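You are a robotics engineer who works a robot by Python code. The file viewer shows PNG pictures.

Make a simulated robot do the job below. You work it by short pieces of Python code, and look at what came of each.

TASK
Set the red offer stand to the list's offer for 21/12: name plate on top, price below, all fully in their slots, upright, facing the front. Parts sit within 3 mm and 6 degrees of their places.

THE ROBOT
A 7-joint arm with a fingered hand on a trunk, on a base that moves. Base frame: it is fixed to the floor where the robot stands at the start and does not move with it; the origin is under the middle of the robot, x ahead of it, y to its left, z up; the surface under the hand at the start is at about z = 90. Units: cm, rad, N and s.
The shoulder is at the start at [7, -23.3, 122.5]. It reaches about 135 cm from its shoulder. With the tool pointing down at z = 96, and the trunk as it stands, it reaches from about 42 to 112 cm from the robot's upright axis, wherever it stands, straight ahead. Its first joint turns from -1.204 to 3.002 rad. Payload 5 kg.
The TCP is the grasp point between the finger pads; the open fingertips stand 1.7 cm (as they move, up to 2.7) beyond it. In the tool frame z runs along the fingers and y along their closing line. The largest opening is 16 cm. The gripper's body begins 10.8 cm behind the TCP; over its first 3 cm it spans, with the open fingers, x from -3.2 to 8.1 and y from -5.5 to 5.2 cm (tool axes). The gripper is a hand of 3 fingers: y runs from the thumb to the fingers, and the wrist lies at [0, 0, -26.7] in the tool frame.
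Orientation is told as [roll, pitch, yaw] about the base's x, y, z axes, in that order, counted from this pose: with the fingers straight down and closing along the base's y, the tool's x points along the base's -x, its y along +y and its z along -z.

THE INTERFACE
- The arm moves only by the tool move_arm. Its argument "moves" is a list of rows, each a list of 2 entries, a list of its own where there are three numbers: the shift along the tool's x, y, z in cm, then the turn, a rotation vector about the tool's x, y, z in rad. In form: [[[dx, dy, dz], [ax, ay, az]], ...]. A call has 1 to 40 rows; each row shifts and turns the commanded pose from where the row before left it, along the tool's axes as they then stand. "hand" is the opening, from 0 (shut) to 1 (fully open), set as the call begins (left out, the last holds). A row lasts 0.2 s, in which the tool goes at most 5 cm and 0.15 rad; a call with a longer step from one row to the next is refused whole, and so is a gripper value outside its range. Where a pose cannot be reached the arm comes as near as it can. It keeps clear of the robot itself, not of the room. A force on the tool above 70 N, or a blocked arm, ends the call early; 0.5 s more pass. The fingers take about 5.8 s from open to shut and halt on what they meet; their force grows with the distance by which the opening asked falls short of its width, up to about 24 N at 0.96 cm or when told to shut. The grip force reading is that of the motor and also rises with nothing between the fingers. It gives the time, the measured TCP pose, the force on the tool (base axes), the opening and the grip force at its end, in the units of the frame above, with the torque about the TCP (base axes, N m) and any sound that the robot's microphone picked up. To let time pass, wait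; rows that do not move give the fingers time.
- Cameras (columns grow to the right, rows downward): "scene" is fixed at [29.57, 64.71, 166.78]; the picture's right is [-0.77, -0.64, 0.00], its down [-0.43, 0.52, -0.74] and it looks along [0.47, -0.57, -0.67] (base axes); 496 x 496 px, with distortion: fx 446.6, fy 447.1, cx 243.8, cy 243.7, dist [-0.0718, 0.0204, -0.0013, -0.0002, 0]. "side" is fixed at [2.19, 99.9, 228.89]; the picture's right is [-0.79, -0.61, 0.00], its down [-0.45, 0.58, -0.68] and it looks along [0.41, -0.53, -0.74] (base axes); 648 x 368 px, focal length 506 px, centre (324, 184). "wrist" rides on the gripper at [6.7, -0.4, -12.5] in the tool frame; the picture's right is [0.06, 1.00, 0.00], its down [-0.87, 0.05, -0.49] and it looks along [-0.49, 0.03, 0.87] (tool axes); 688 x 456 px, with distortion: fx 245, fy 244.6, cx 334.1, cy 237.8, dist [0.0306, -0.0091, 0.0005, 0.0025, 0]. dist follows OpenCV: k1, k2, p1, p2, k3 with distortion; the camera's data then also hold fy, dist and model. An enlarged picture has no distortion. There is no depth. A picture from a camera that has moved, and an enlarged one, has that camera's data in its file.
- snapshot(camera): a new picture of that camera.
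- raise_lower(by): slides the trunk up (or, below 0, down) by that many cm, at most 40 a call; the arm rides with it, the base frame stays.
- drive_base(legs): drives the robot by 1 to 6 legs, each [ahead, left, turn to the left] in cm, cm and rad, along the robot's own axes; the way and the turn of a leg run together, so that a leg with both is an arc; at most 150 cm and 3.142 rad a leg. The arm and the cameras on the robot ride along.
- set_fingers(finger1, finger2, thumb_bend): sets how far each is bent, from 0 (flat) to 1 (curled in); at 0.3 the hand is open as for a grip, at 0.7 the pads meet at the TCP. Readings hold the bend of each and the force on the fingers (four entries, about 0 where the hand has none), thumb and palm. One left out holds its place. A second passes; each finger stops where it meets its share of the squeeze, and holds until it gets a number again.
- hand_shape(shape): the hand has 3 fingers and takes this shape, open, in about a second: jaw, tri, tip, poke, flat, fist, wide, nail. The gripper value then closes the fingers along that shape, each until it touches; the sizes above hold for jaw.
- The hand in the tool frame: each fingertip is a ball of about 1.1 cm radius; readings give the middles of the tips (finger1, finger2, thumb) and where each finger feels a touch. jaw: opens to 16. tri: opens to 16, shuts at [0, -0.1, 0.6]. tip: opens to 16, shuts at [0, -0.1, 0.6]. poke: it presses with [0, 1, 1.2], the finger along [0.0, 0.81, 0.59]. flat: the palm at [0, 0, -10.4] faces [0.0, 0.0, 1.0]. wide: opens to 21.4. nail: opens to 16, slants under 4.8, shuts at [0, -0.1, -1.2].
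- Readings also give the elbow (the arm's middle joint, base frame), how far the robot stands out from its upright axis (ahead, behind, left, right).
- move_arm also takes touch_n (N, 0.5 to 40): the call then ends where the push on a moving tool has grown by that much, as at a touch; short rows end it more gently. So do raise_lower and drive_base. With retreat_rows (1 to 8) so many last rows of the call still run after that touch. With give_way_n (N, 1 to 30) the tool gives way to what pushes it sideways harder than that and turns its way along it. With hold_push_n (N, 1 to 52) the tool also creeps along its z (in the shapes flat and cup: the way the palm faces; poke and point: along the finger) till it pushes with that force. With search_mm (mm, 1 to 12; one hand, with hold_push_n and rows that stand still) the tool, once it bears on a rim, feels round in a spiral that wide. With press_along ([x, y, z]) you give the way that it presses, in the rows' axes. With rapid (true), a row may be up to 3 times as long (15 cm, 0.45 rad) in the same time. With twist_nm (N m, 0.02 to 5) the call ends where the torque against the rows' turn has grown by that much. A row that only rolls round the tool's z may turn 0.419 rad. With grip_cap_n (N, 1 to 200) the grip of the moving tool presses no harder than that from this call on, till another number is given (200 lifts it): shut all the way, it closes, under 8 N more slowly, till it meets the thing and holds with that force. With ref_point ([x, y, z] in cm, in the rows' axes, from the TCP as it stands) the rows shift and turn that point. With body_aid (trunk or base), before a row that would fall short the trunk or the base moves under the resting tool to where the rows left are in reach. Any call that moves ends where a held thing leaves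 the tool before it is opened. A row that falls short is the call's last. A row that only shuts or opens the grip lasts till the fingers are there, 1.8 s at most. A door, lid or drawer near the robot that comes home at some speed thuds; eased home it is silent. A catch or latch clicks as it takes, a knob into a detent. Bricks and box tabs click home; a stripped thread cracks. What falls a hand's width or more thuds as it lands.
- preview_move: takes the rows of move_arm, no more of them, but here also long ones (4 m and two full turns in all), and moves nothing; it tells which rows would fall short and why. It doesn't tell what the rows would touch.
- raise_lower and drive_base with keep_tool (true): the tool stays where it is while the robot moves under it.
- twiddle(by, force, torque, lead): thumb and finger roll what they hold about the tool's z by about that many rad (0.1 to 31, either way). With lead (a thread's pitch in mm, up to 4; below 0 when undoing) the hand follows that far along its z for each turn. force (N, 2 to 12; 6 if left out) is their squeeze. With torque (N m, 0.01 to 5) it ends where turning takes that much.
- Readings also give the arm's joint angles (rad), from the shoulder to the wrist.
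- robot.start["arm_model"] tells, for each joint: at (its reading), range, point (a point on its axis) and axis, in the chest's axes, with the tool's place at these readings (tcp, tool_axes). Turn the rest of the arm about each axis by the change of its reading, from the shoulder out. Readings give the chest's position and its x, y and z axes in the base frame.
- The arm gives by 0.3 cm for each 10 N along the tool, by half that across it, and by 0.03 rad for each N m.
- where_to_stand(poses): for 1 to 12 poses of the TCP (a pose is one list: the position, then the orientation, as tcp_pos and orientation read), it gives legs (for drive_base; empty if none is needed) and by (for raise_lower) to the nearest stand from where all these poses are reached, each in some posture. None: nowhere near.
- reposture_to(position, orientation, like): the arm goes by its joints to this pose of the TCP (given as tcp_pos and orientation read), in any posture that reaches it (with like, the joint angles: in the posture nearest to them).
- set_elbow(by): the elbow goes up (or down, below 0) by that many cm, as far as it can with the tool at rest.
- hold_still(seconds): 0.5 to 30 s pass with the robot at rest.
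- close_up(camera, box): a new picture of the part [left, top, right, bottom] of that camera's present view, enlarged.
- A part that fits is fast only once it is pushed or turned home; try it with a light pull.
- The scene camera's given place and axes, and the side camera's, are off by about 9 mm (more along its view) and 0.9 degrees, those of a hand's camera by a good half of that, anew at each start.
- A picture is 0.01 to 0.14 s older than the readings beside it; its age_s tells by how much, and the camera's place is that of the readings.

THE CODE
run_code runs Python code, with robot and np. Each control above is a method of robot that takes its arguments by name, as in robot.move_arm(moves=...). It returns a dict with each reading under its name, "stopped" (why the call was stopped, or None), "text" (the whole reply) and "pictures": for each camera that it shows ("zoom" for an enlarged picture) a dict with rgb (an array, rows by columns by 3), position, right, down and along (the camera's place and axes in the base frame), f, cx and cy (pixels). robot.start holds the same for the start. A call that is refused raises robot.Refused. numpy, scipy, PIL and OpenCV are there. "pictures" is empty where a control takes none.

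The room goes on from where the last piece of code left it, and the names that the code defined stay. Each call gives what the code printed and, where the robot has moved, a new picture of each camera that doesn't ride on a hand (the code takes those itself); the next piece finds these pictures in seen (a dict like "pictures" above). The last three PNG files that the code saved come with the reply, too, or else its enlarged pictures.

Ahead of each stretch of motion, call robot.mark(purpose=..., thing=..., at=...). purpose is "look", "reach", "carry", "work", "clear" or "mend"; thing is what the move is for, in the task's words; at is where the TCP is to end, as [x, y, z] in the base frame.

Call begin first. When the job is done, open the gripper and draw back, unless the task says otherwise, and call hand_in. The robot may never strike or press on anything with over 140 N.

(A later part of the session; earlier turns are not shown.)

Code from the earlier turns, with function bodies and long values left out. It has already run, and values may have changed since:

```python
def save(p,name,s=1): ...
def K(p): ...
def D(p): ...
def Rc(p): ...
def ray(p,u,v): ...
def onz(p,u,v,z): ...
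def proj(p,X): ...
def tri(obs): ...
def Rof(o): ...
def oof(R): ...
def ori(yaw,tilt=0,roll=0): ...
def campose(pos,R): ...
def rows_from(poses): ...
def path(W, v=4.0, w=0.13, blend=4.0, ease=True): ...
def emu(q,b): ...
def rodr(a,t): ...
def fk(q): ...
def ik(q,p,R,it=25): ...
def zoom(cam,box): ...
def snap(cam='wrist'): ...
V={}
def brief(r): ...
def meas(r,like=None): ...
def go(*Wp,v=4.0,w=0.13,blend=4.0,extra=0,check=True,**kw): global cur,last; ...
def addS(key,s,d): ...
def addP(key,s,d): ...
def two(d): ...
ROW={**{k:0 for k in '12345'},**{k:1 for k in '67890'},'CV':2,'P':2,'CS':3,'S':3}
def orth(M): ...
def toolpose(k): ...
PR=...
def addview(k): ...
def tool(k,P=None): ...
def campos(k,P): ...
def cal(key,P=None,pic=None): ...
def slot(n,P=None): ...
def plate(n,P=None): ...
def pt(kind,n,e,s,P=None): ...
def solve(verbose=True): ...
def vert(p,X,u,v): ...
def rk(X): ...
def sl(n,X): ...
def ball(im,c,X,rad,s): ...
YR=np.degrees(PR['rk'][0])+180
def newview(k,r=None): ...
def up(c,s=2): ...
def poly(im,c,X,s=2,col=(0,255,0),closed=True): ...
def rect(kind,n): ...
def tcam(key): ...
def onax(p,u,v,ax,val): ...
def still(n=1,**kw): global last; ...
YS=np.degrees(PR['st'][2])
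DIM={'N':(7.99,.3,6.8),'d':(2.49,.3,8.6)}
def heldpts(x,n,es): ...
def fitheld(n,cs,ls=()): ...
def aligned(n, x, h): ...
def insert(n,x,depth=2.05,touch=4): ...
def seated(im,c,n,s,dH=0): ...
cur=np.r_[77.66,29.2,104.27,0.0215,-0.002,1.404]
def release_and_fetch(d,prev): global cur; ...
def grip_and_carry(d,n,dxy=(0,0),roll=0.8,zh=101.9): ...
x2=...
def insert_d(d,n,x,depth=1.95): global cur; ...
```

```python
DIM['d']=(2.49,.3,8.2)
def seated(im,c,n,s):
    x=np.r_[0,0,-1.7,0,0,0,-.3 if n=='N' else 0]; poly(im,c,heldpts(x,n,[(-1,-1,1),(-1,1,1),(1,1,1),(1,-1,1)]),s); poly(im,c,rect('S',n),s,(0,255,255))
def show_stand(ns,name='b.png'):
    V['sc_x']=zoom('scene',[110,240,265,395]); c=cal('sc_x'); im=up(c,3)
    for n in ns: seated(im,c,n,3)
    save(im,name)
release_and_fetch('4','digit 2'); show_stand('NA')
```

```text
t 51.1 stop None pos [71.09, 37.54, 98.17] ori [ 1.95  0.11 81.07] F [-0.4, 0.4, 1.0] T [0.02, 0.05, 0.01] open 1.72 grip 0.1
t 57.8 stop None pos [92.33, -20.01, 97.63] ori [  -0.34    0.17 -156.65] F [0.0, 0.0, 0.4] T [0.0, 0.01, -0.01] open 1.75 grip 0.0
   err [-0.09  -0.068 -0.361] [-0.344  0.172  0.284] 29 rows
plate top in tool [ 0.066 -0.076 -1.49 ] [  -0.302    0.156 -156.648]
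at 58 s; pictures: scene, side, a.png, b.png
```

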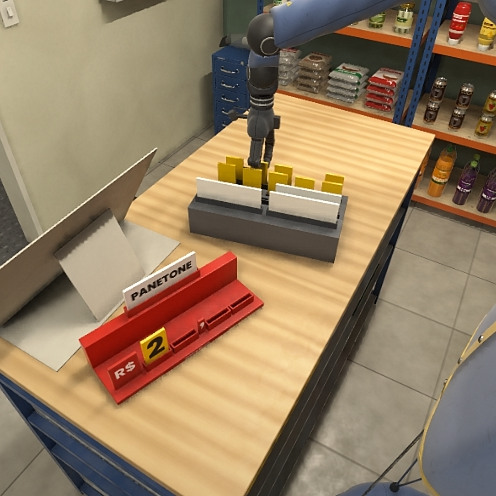

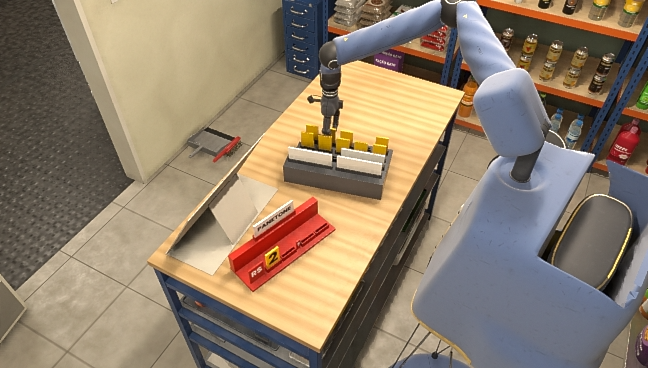

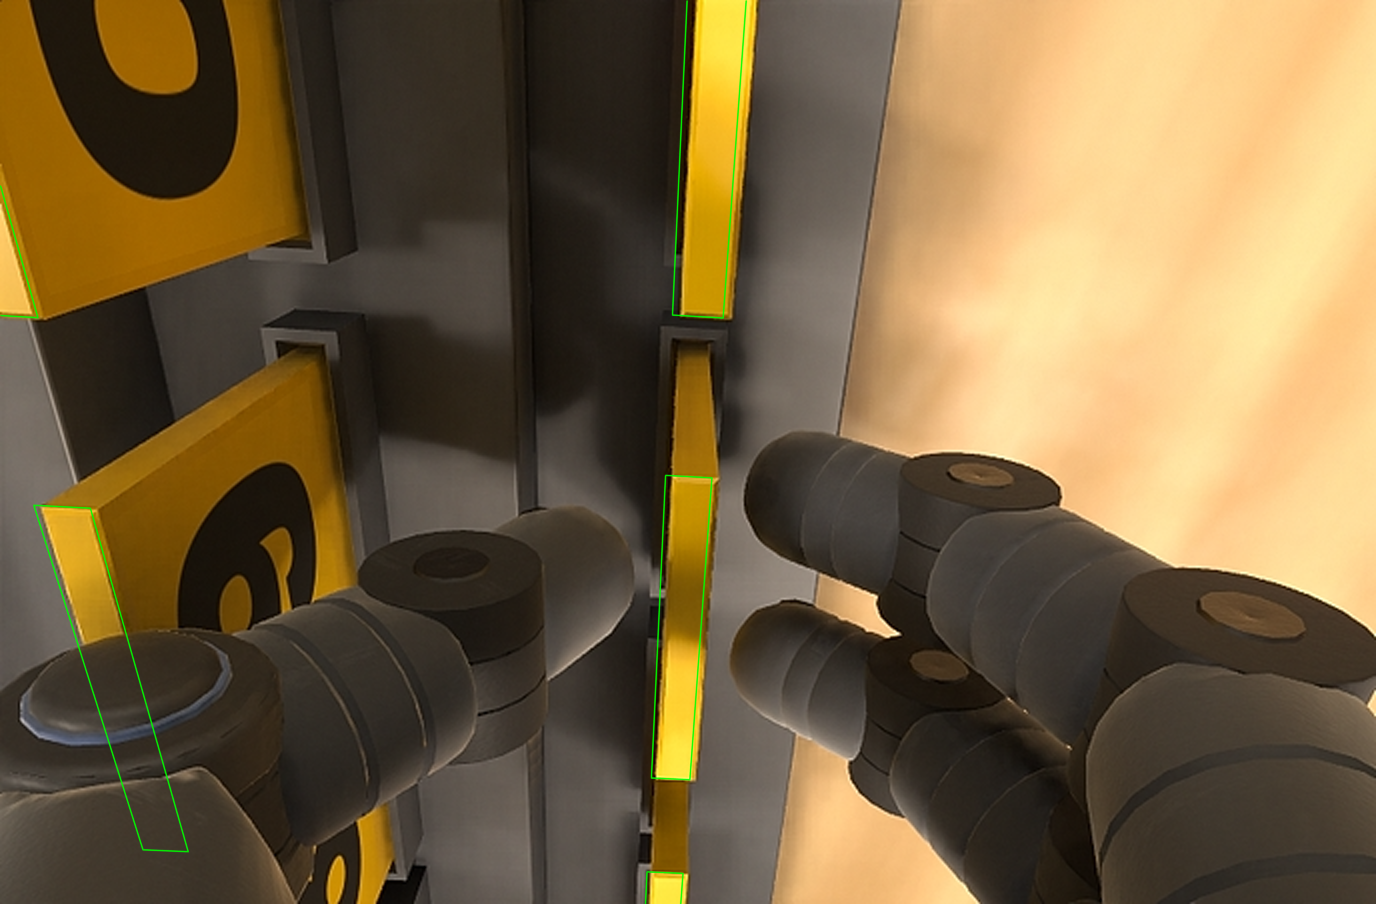

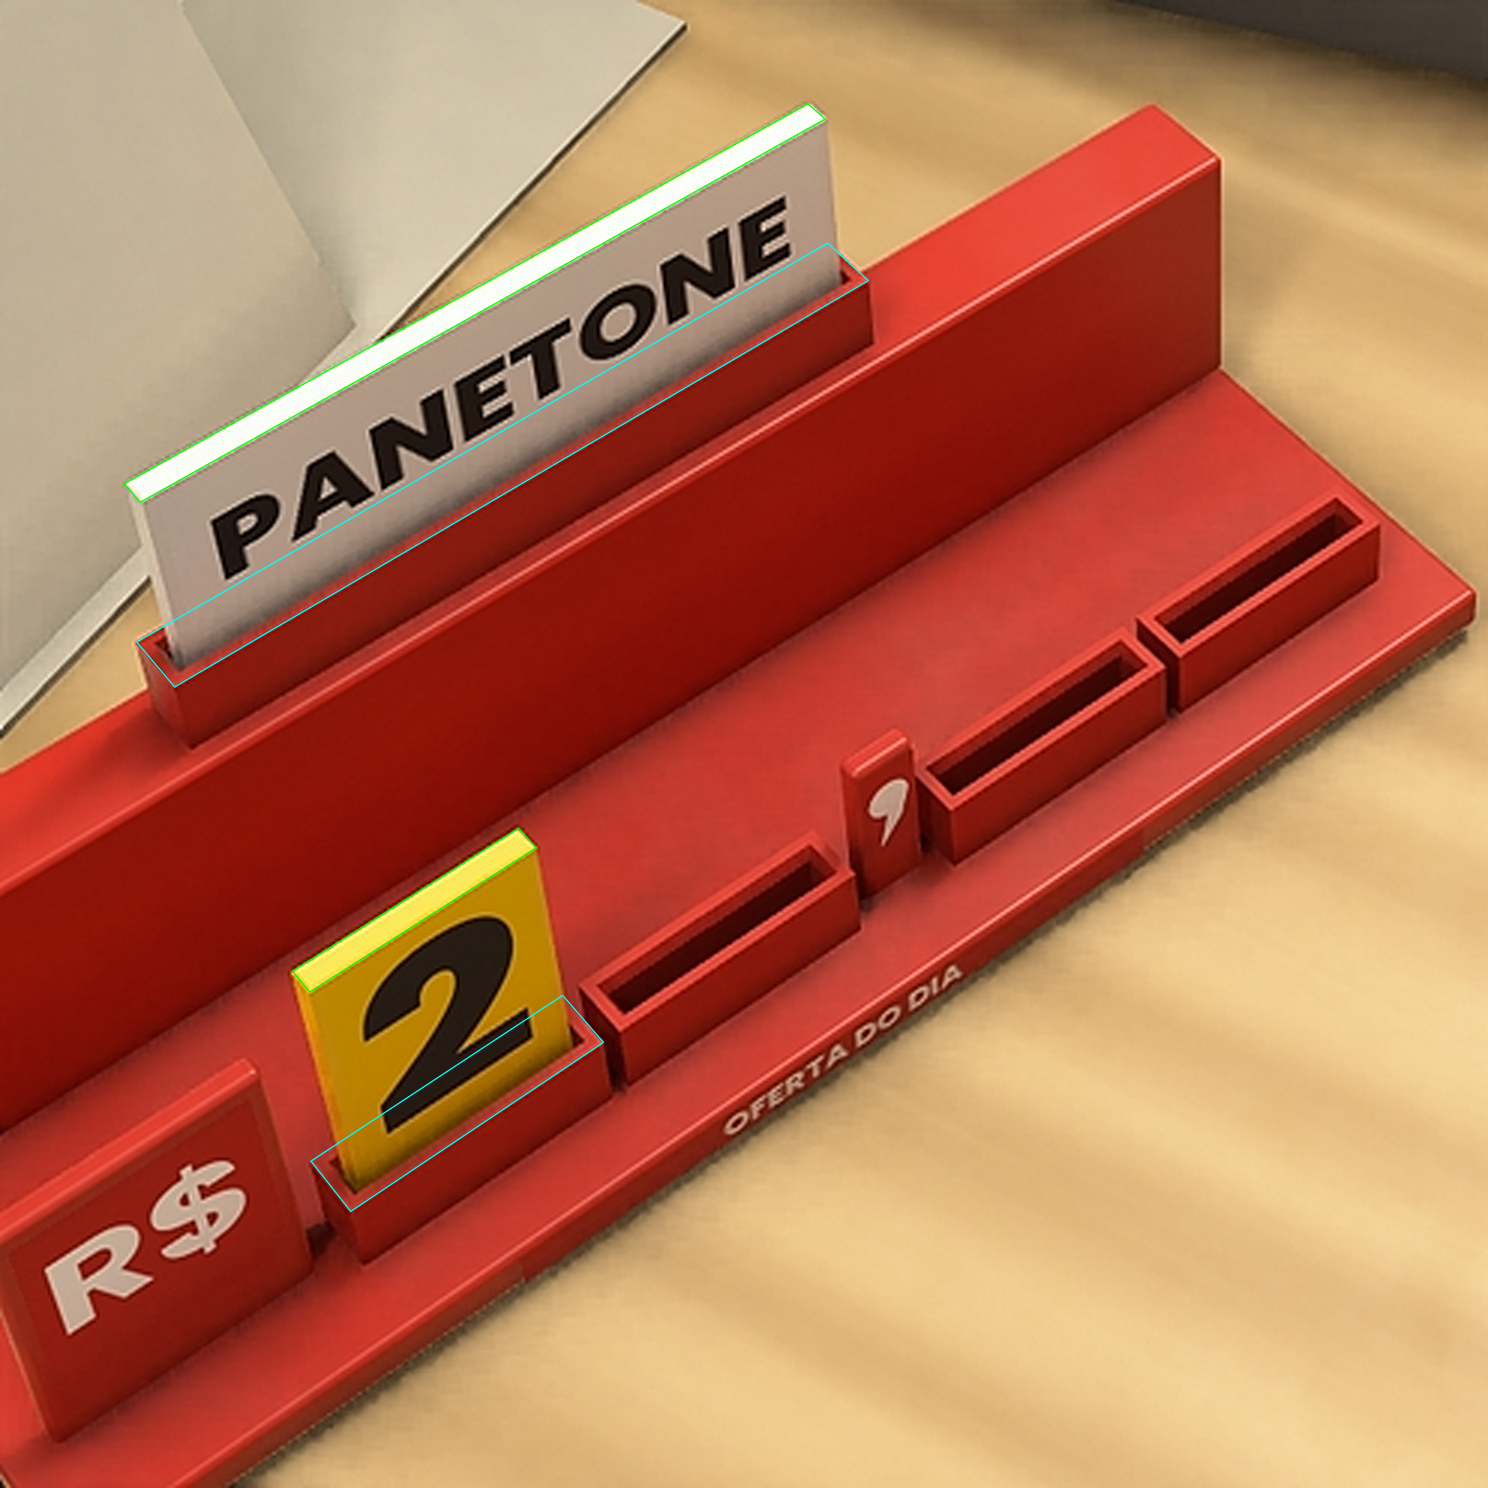

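```python
def grip_and_carry(d,n,dxy=(0,0),roll=1.8,zh=101.6):
    r=still(2,hand=0.0,grip_cap_n=12); print(r['finger forces'],r['fingertips'])
    assert r['opening']>.15 and min(r['finger forces'][0],r['finger forces'][1])>3
    c0=slot(n)[0]; tg=c0[:2]+dxy
    robot.mark(purpose='carry',thing='digit '+d,at=[float(tg[0]),float(tg[1]),98.3])
    r=go(np.r_[cur[:2],116,cur[3:]],np.r_[tg,116,ori(YS,0,roll)],np.r_[tg,zh,ori(YS,0,roll)],v=3.3,blend=5)
    print(r['finger forces'])
    k='wh'+d; newview(k); V[k+'_b']=zoom('wrist',[240,55,440,188]); save(V[k+'_b'],'a.png',2)
    V[k+'_c']=zoom('wrist',[255,190,415,296]); save(V[k+'_c'],'b.png',2)
    q=proj(cal('sc'),c0+[0,0,4.5])[0]; V['sc_h'+d]=zoom('scene',[q[0]-42,q[1]-42,q[0]+42,q[1]+42]); save(V['sc_h'+d],'c.png',3)
    print('slot in wrist',(proj(cal(k+'_b'),rect('S',n))*2).round().tolist(),'scene',(proj(cal('sc_h'+d),rect('S',n))*3).round().tolist())
grip_and_carry('4','B',dxy=(0.0,0.13))
```

```text
t 59.3 stop None pos [92.38, -19.99, 97.83] ori [  -0.34    0.17 -156.65] F [0.6, -0.8, 0.4] T [0.0, 0.02, -0.01] open 0.34 grip 12.0
[5.1, 4.9, 0.0, 0.0, 9.5, 0.0] [[1.49, 1.12, 0.55], [-1.54, 1.09, 0.65], [-0.02, -1.27, 0.42]]
t 65.2 stop None pos [70.11, 31.68, 101.36] ori [ 2.06 -0.23 80.79] F [0.1, -0.6, 0.7] T [0.02, 0.01, 0.0] open 0.33 grip 11.8
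   err [ 0.016  0.091 -0.24 ] [ 0.263 -0.229  0.129] 27 rows
[5.0, 4.8, 0.1, 0.0, 9.8, 0.1]
slot in wrist [[567.0, 639.0], [691.0, 645.0], [663.0, 1100.0], [554.0, 1096.0]] scene [[962.0, 800.0], [1039.0, 881.0], [604.0, 1171.0], [529.0, 1085.0]]
at 65 s; pictures: scene, side, a.png, b.png, c.png
```

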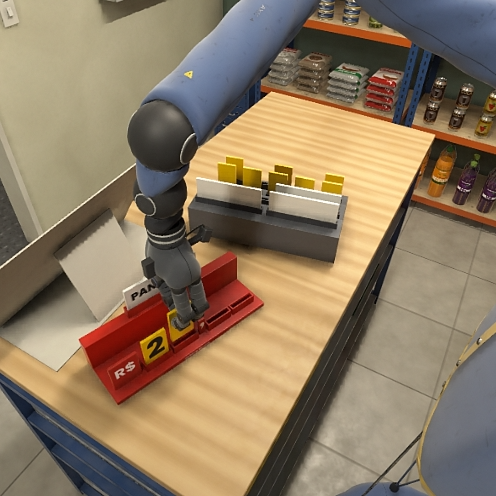

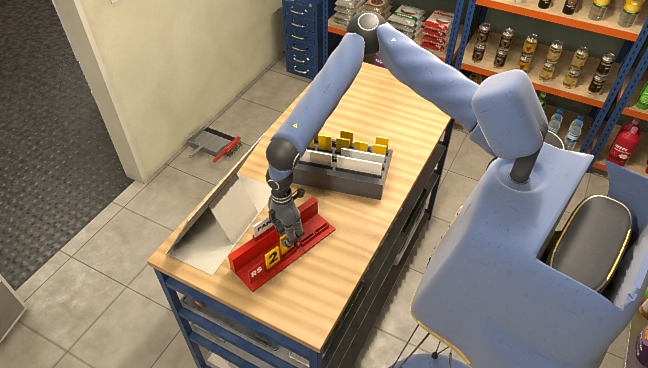

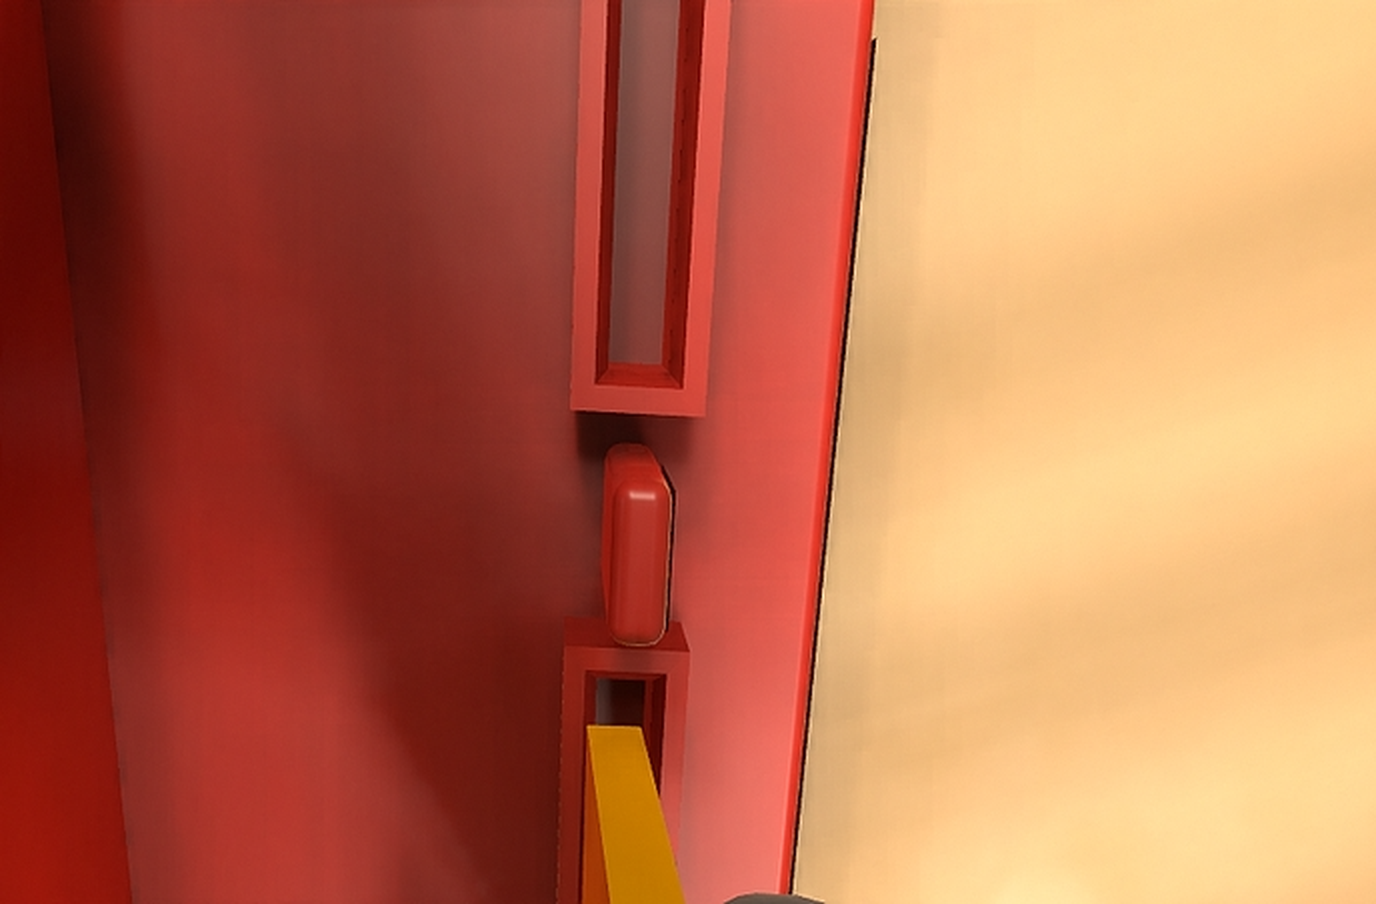

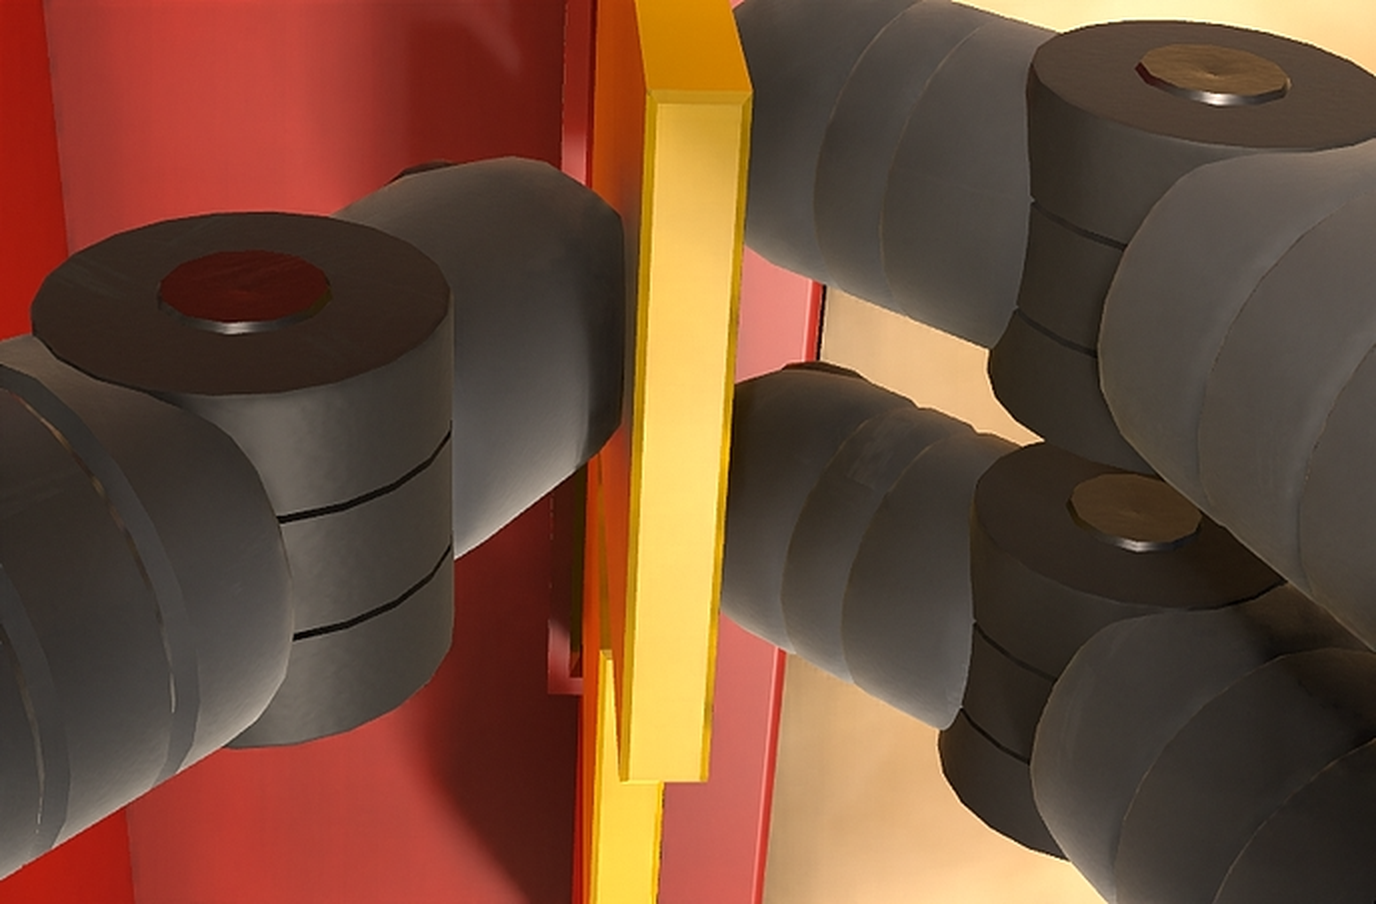

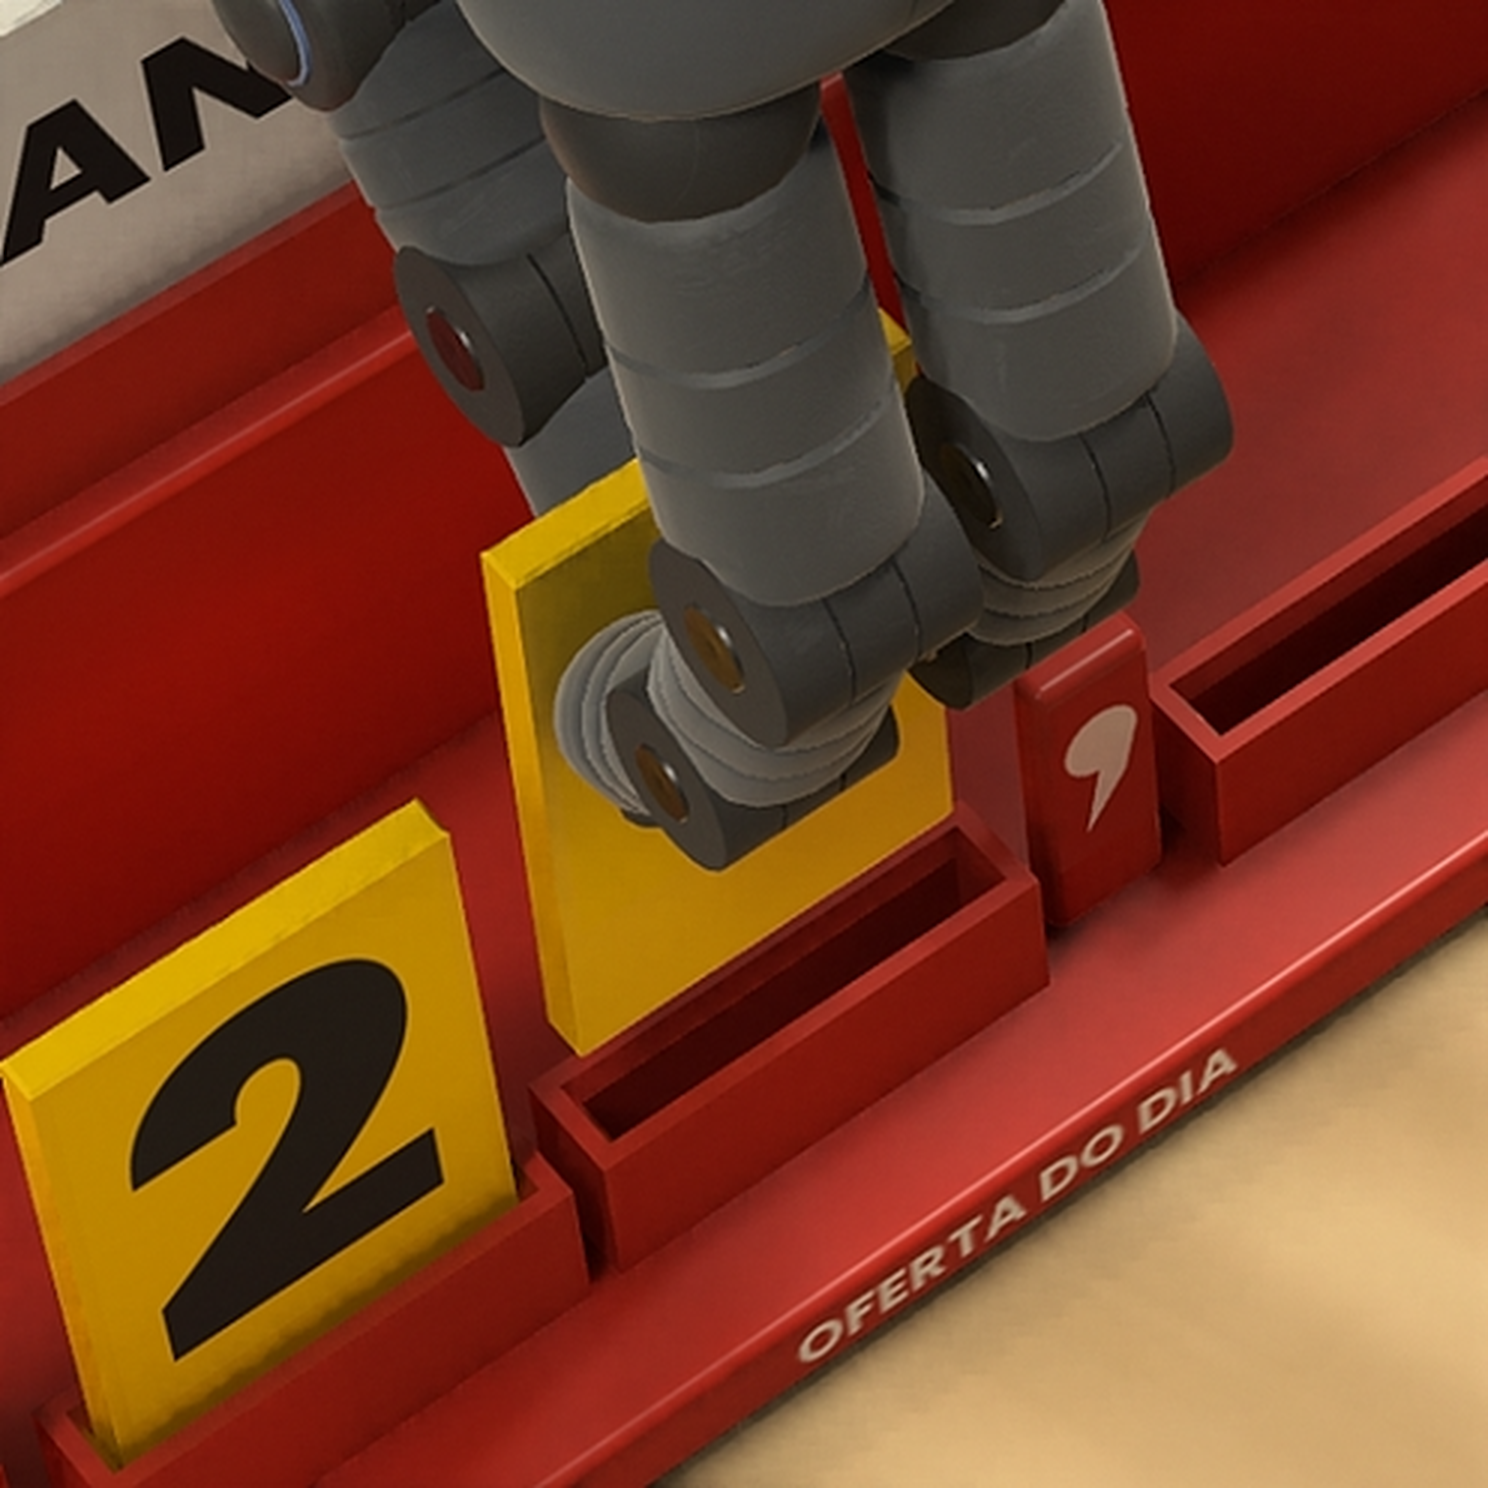

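```python
addS('wh4_b',2,dict(C=[(1,-1,570,410),(1,1,705,416)],B=[(-1,-1,564,646),(-1,1,689,652)]))
addS('wh4_c',2,dict(A=[(1,-1,548,694)]))
addS('sc_h4',3,dict(B=[(-1,-1,959,800),(-1,1,1038,881),(1,1,606,1171),(1,-1,529,1086)],C=[(1,-1,1149,672),(1,1,1219,756)],A=[(-1,1,573,1191)]))
solve(False); print(PR['vwh4'],PR['st'],PR['sg'])
x4=fitheld('B',[('wh4_b',2,(-1,-1,0),(587,726)),('wh4_b',2,(-1,1,0),(641,728)),('wh4_c',2,(-1,-1,1),(646,89)),('wh4_c',2,(-1,1,1),(753,92)),('wh4_c',2,(1,-1,1),(619,780)),('wh4_c',2,(1,1,1),(708,782)),
 ('sc_h4',3,(1,-1,1),(481,553)),('sc_h4',3,(1,1,1),(513,592)),('sc_h4',3,(1,1,0),(580,1057)),('sc_h4',3,(1,-1,0),(549,1021)),('sc_h4',3,(-1,1,0),(953,813))])
assert np.abs(x4[:2]).max()<.4
x=x4.copy(); x[3]=max(x[3],np.radians(-.6))
insert_d('4','B',x)
```

```text
[-0.024 -0.055 -0.028 -0.     0.     0.001] [77.613 29.025  1.409] [  2.945   7.802  93.264   7.497   1.211  -7.194 -13.478]
bottom centre (along, front, up) [ 0.19  -0.15   1.243] roll,pitch,yaw [-1.214 -0.669  0.277] dH 0.084 
res [-0.3  1.2 -0.8  1.1  0.7  0.9 -0.3  0.5 -0.1 -0.1 -0.9 -1.3  1.5 -0.   2.1 -0.8  1.2 -0.   1.   0.   0.5  0.2  0.8]
[ 70.094  31.589 101.6     0.031   0.      1.408] [70.002 31.496 98.409  0.042  0.012  1.403]
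t 68.7 stop None pos [69.92, 31.46, 98.25] ori [ 2.46  0.29 80.33] F [-0.4, 2.5, 2.5] T [0.07, 0.0, 0.01] open 0.41 grip 11.3
   err [-0.082 -0.036 -0.159] [ 0.066 -0.385 -0.056] 14 rows
went down 3.1099999999999994 [0.24, 1.21, 0.5]
at 69 s; pictures: scene, side, b.png
```

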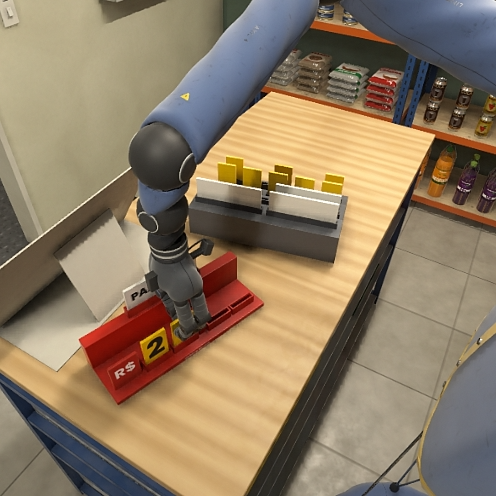

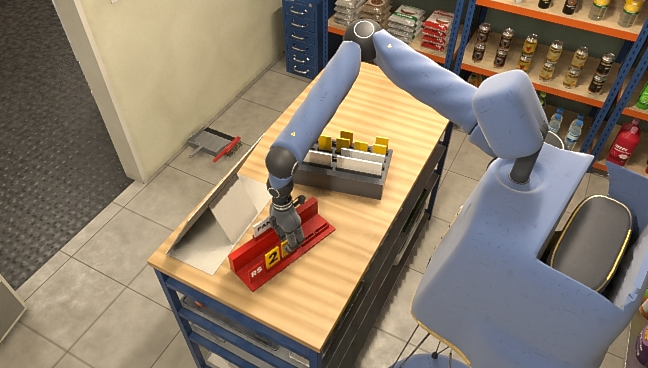

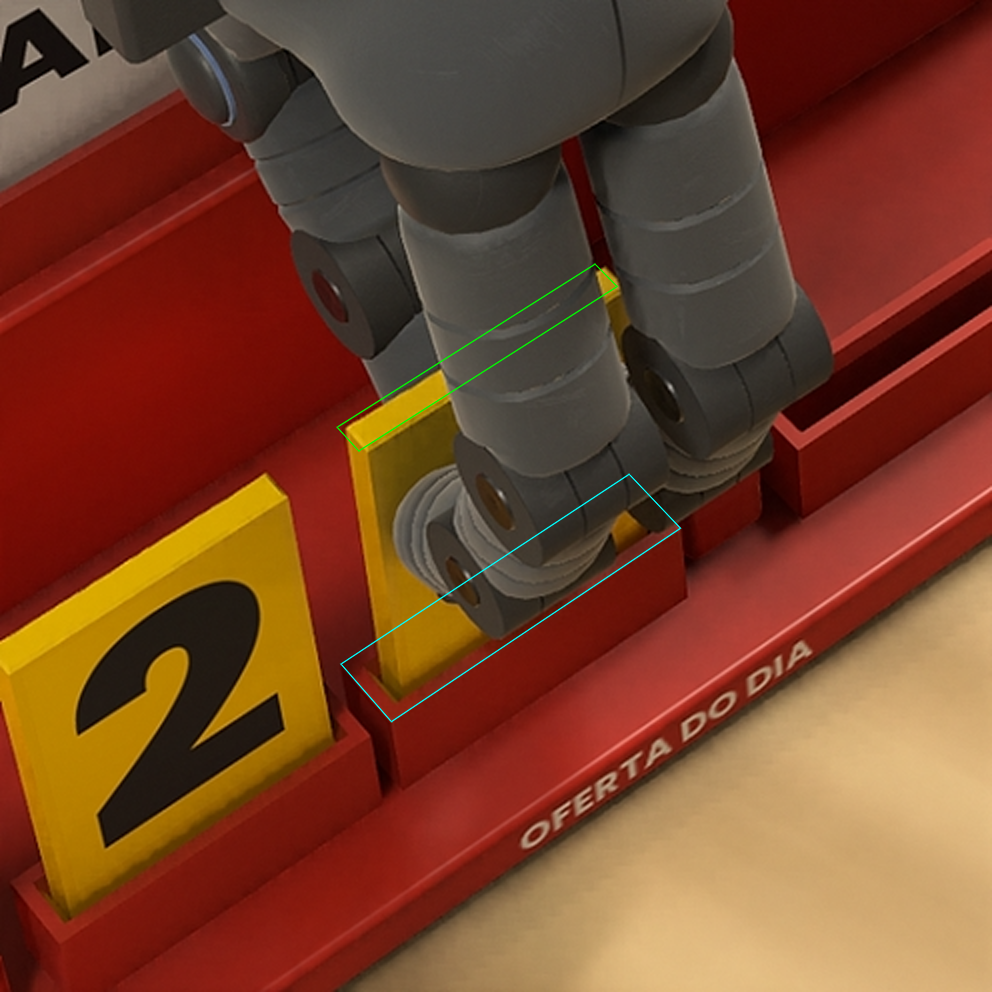

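```python
def release_and_fetch(d,prev):
    global cur
    c0=plate(d)[0]; zg=c0[2]-1.15
    robot.mark(purpose='clear',thing=prev,at=[float(cur[0]),float(cur[1]),112.0])
    r=still(1,hand=0.098); assert r['opening']>1.2; print(r['finger forces'])
    robot.mark(purpose='reach',thing='digit '+d,at=[float(c0[0]),float(c0[1]),float(zg)])
    r=go(np.r_[cur[:2],113,cur[3:]],np.r_[c0[:2],112.5,ori(YR)],np.r_[c0[:2],zg,ori(YR)],v=3.2,blend=4.5)
    assert not r['stopped'] and max(r['finger forces'])<1, r['text']
    k='wg'+d; newview(k); V[k+'_a']=zoom('wrist',[150,70,520,315]); c=cal(k+'_a'); im=up(c)
    for n in ROW: poly(im,c,rect('P',n))
    save(im,'a.png'); t,R=tool(k); print('plate top in tool',R.T@(c0-t),np.degrees(oof(R)))
release_and_fetch('7','digit 4'); show_stand('NAB')
```

```text
t 70.0 stop None pos [70.07, 31.27, 98.28] ori [ 2.41  0.34 80.33] F [0.5, 0.3, -0.3] T [0.0, -0.02, -0.01] open 1.63 grip 0.0
[0.0, 0.0, 0.0, 0.0, 0.0, 0.1]
t 75.6 stop None pos [76.73, -19.23, 99.62] ori [  -0.17    0.11 -157.05] F [0.0, 0.0, -0.3] T [-0.01, -0.02, -0.01] open 1.67 grip 0.1
   err [-0.178 -0.083 -0.361] [-0.172  0.115 -0.117] 25 rows
plate top in tool [ 0.112 -0.045 -1.535] [  -0.149    0.15  -157.09 ]
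at 76 s; pictures: scene, side, a.png, b.png
```

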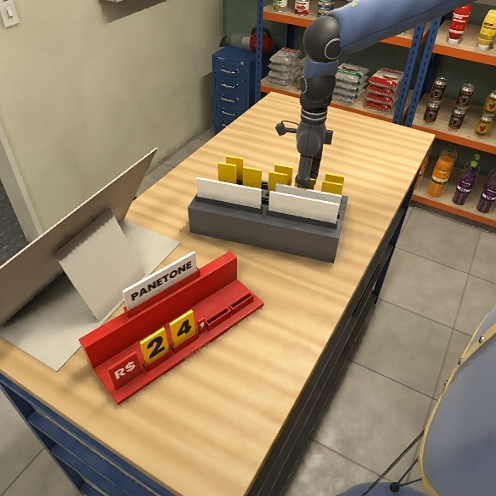

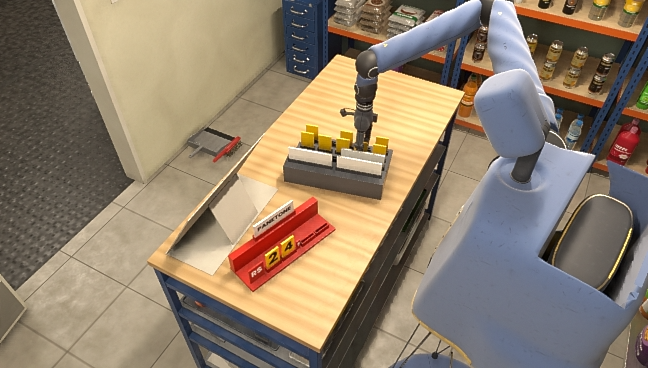

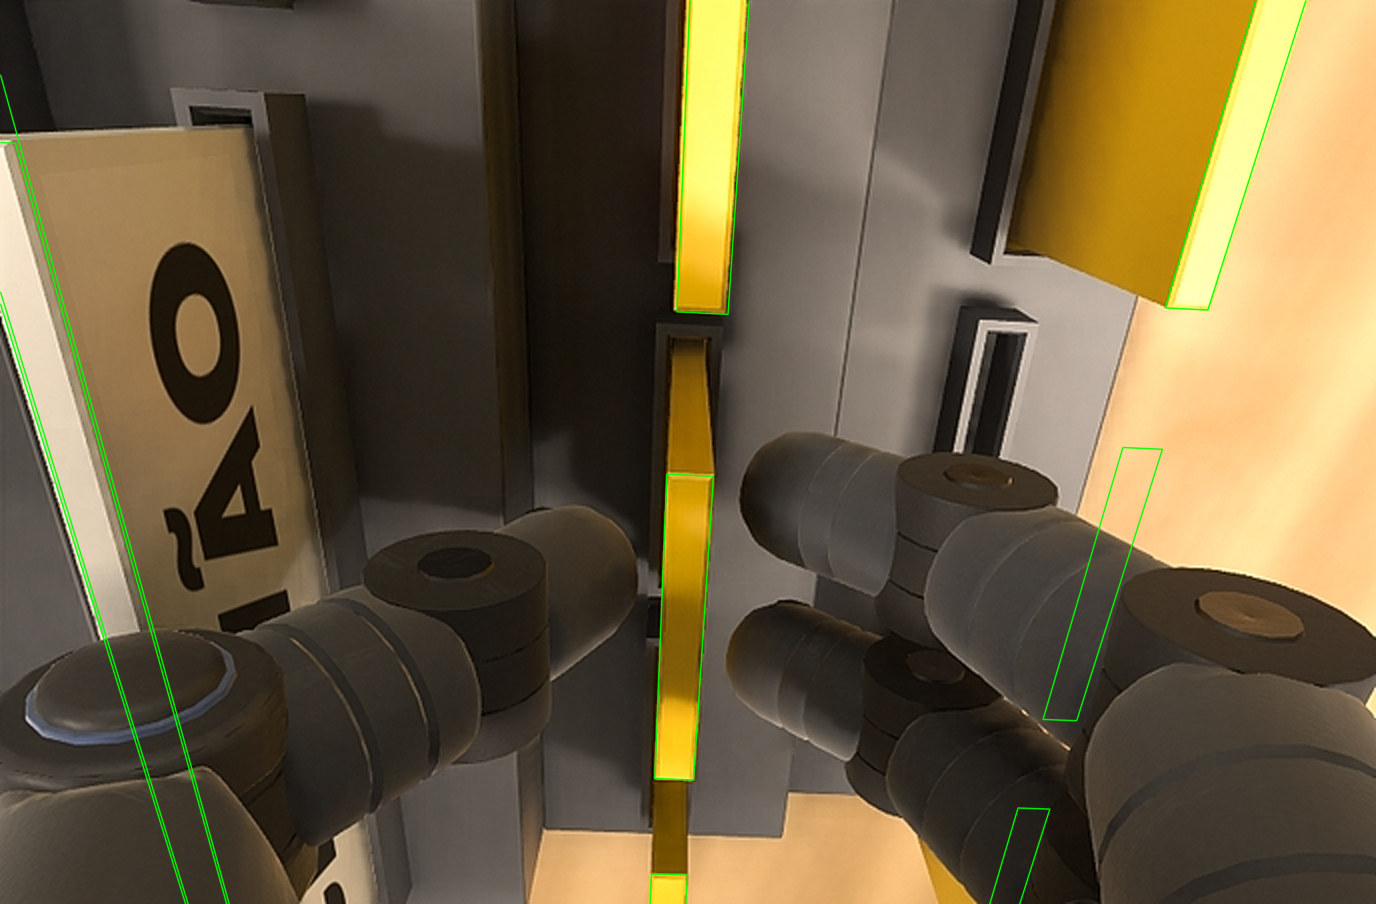

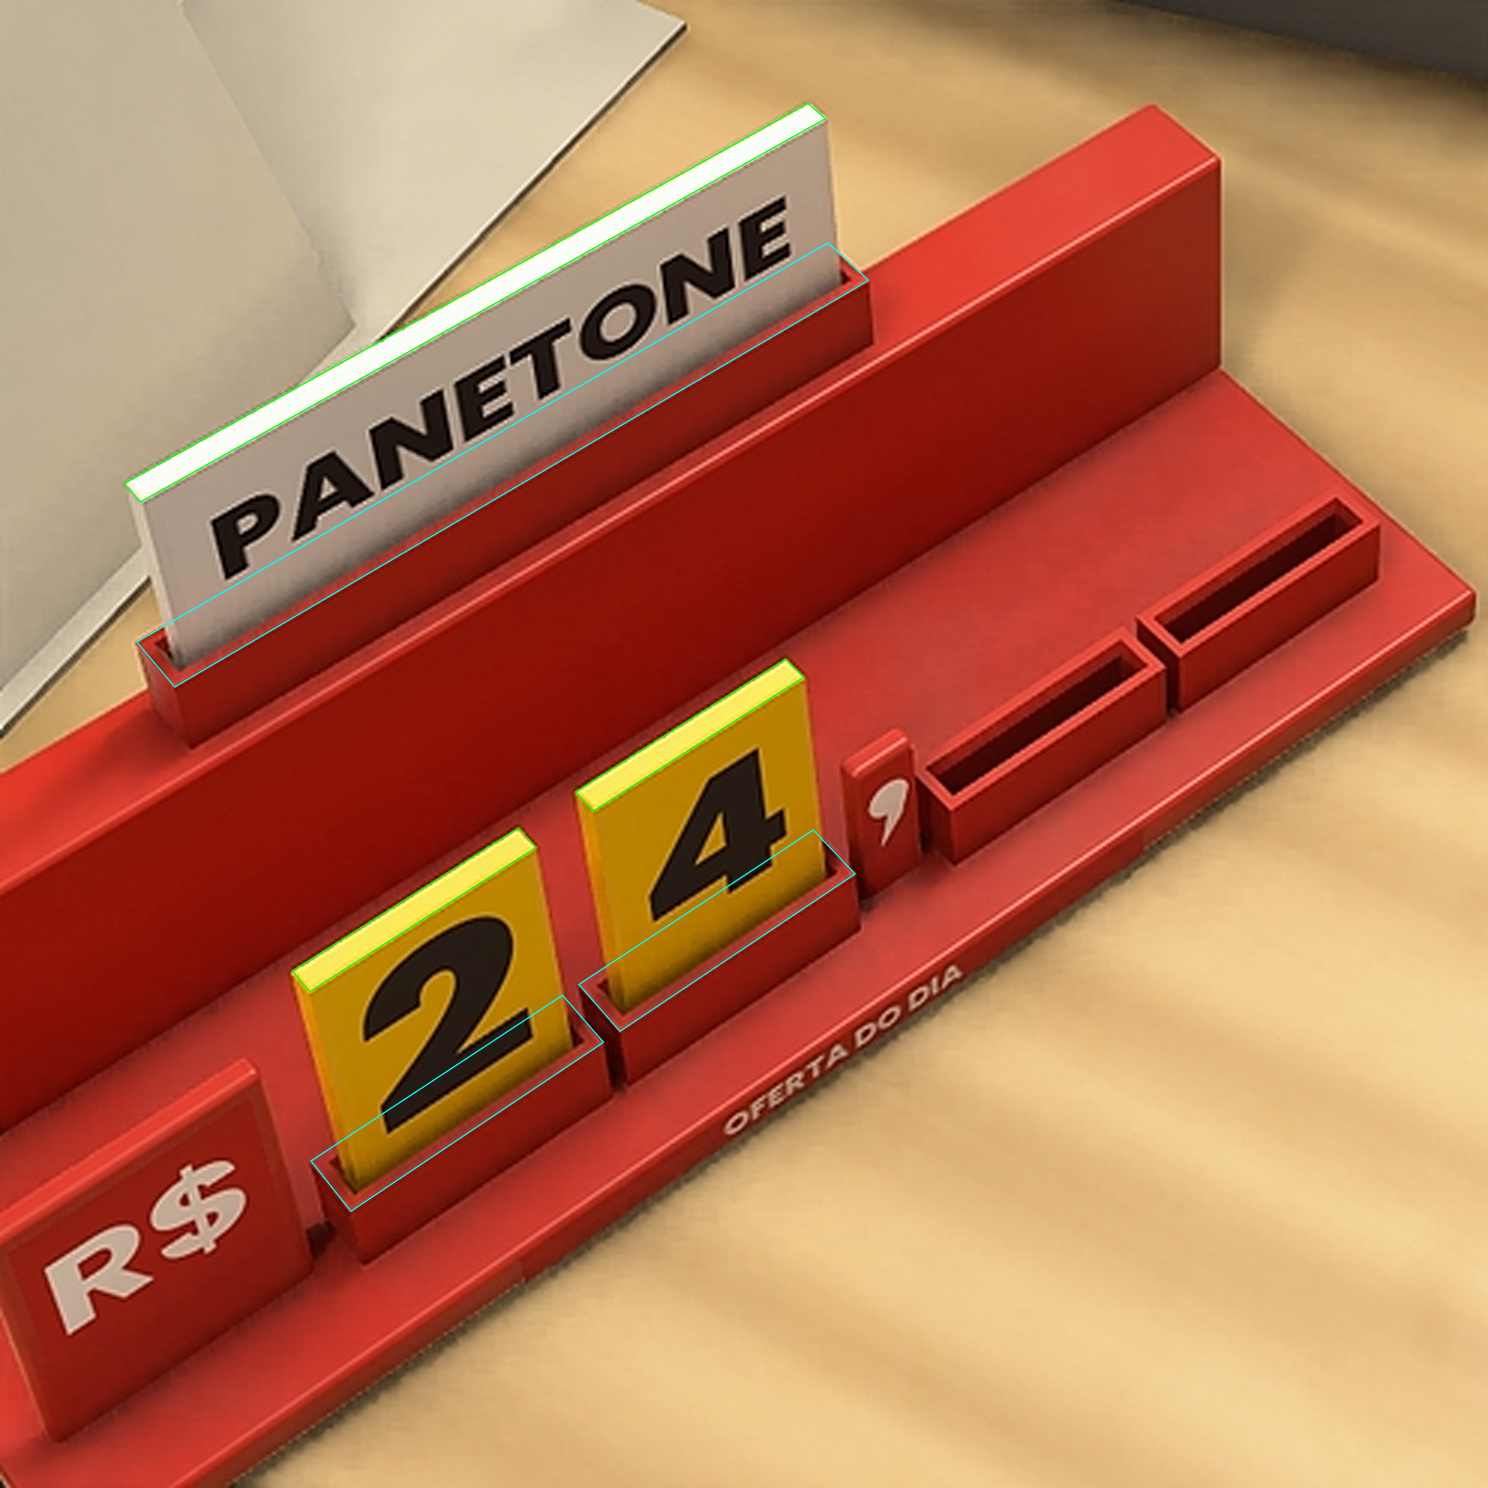

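```python
grip_and_carry('7','C',dxy=(-0.05,0.1),roll=2.1)
```

```text
t 78.0 stop None pos [76.83, -19.04, 99.7] ori [  -0.06    0.11 -157.05] F [-0.8, -0.4, 0.2] T [-0.03, 0.02, -0.01] open 0.36 grip 12.0
[4.8, 5.3, 0.0, 0.0, 9.7, 0.0] [[1.53, 1.18, 0.57], [-1.49, 1.22, 0.59], [0.08, -1.18, 0.43]]
t 83.7 stop None pos [68.65, 23.24, 101.42] ori [ 2.35 -0.29 80.84] F [-0.6, -0.8, 0.6] T [-0.01, -0.02, -0.01] open 0.36 grip 11.8
   err [-0.056 -0.04  -0.18 ] [ 0.249 -0.286  0.187] 26 rows
[4.6, 4.9, 0.1, 0.0, 9.6, 0.1]
slot in wrist [[555.0, 652.0], [680.0, 658.0], [653.0, 1111.0], [544.0, 1108.0]] scene [[917.0, 813.0], [997.0, 888.0], [597.0, 1155.0], [519.0, 1075.0]]
at 84 s; pictures: scene, side, a.png, b.png, c.png
```

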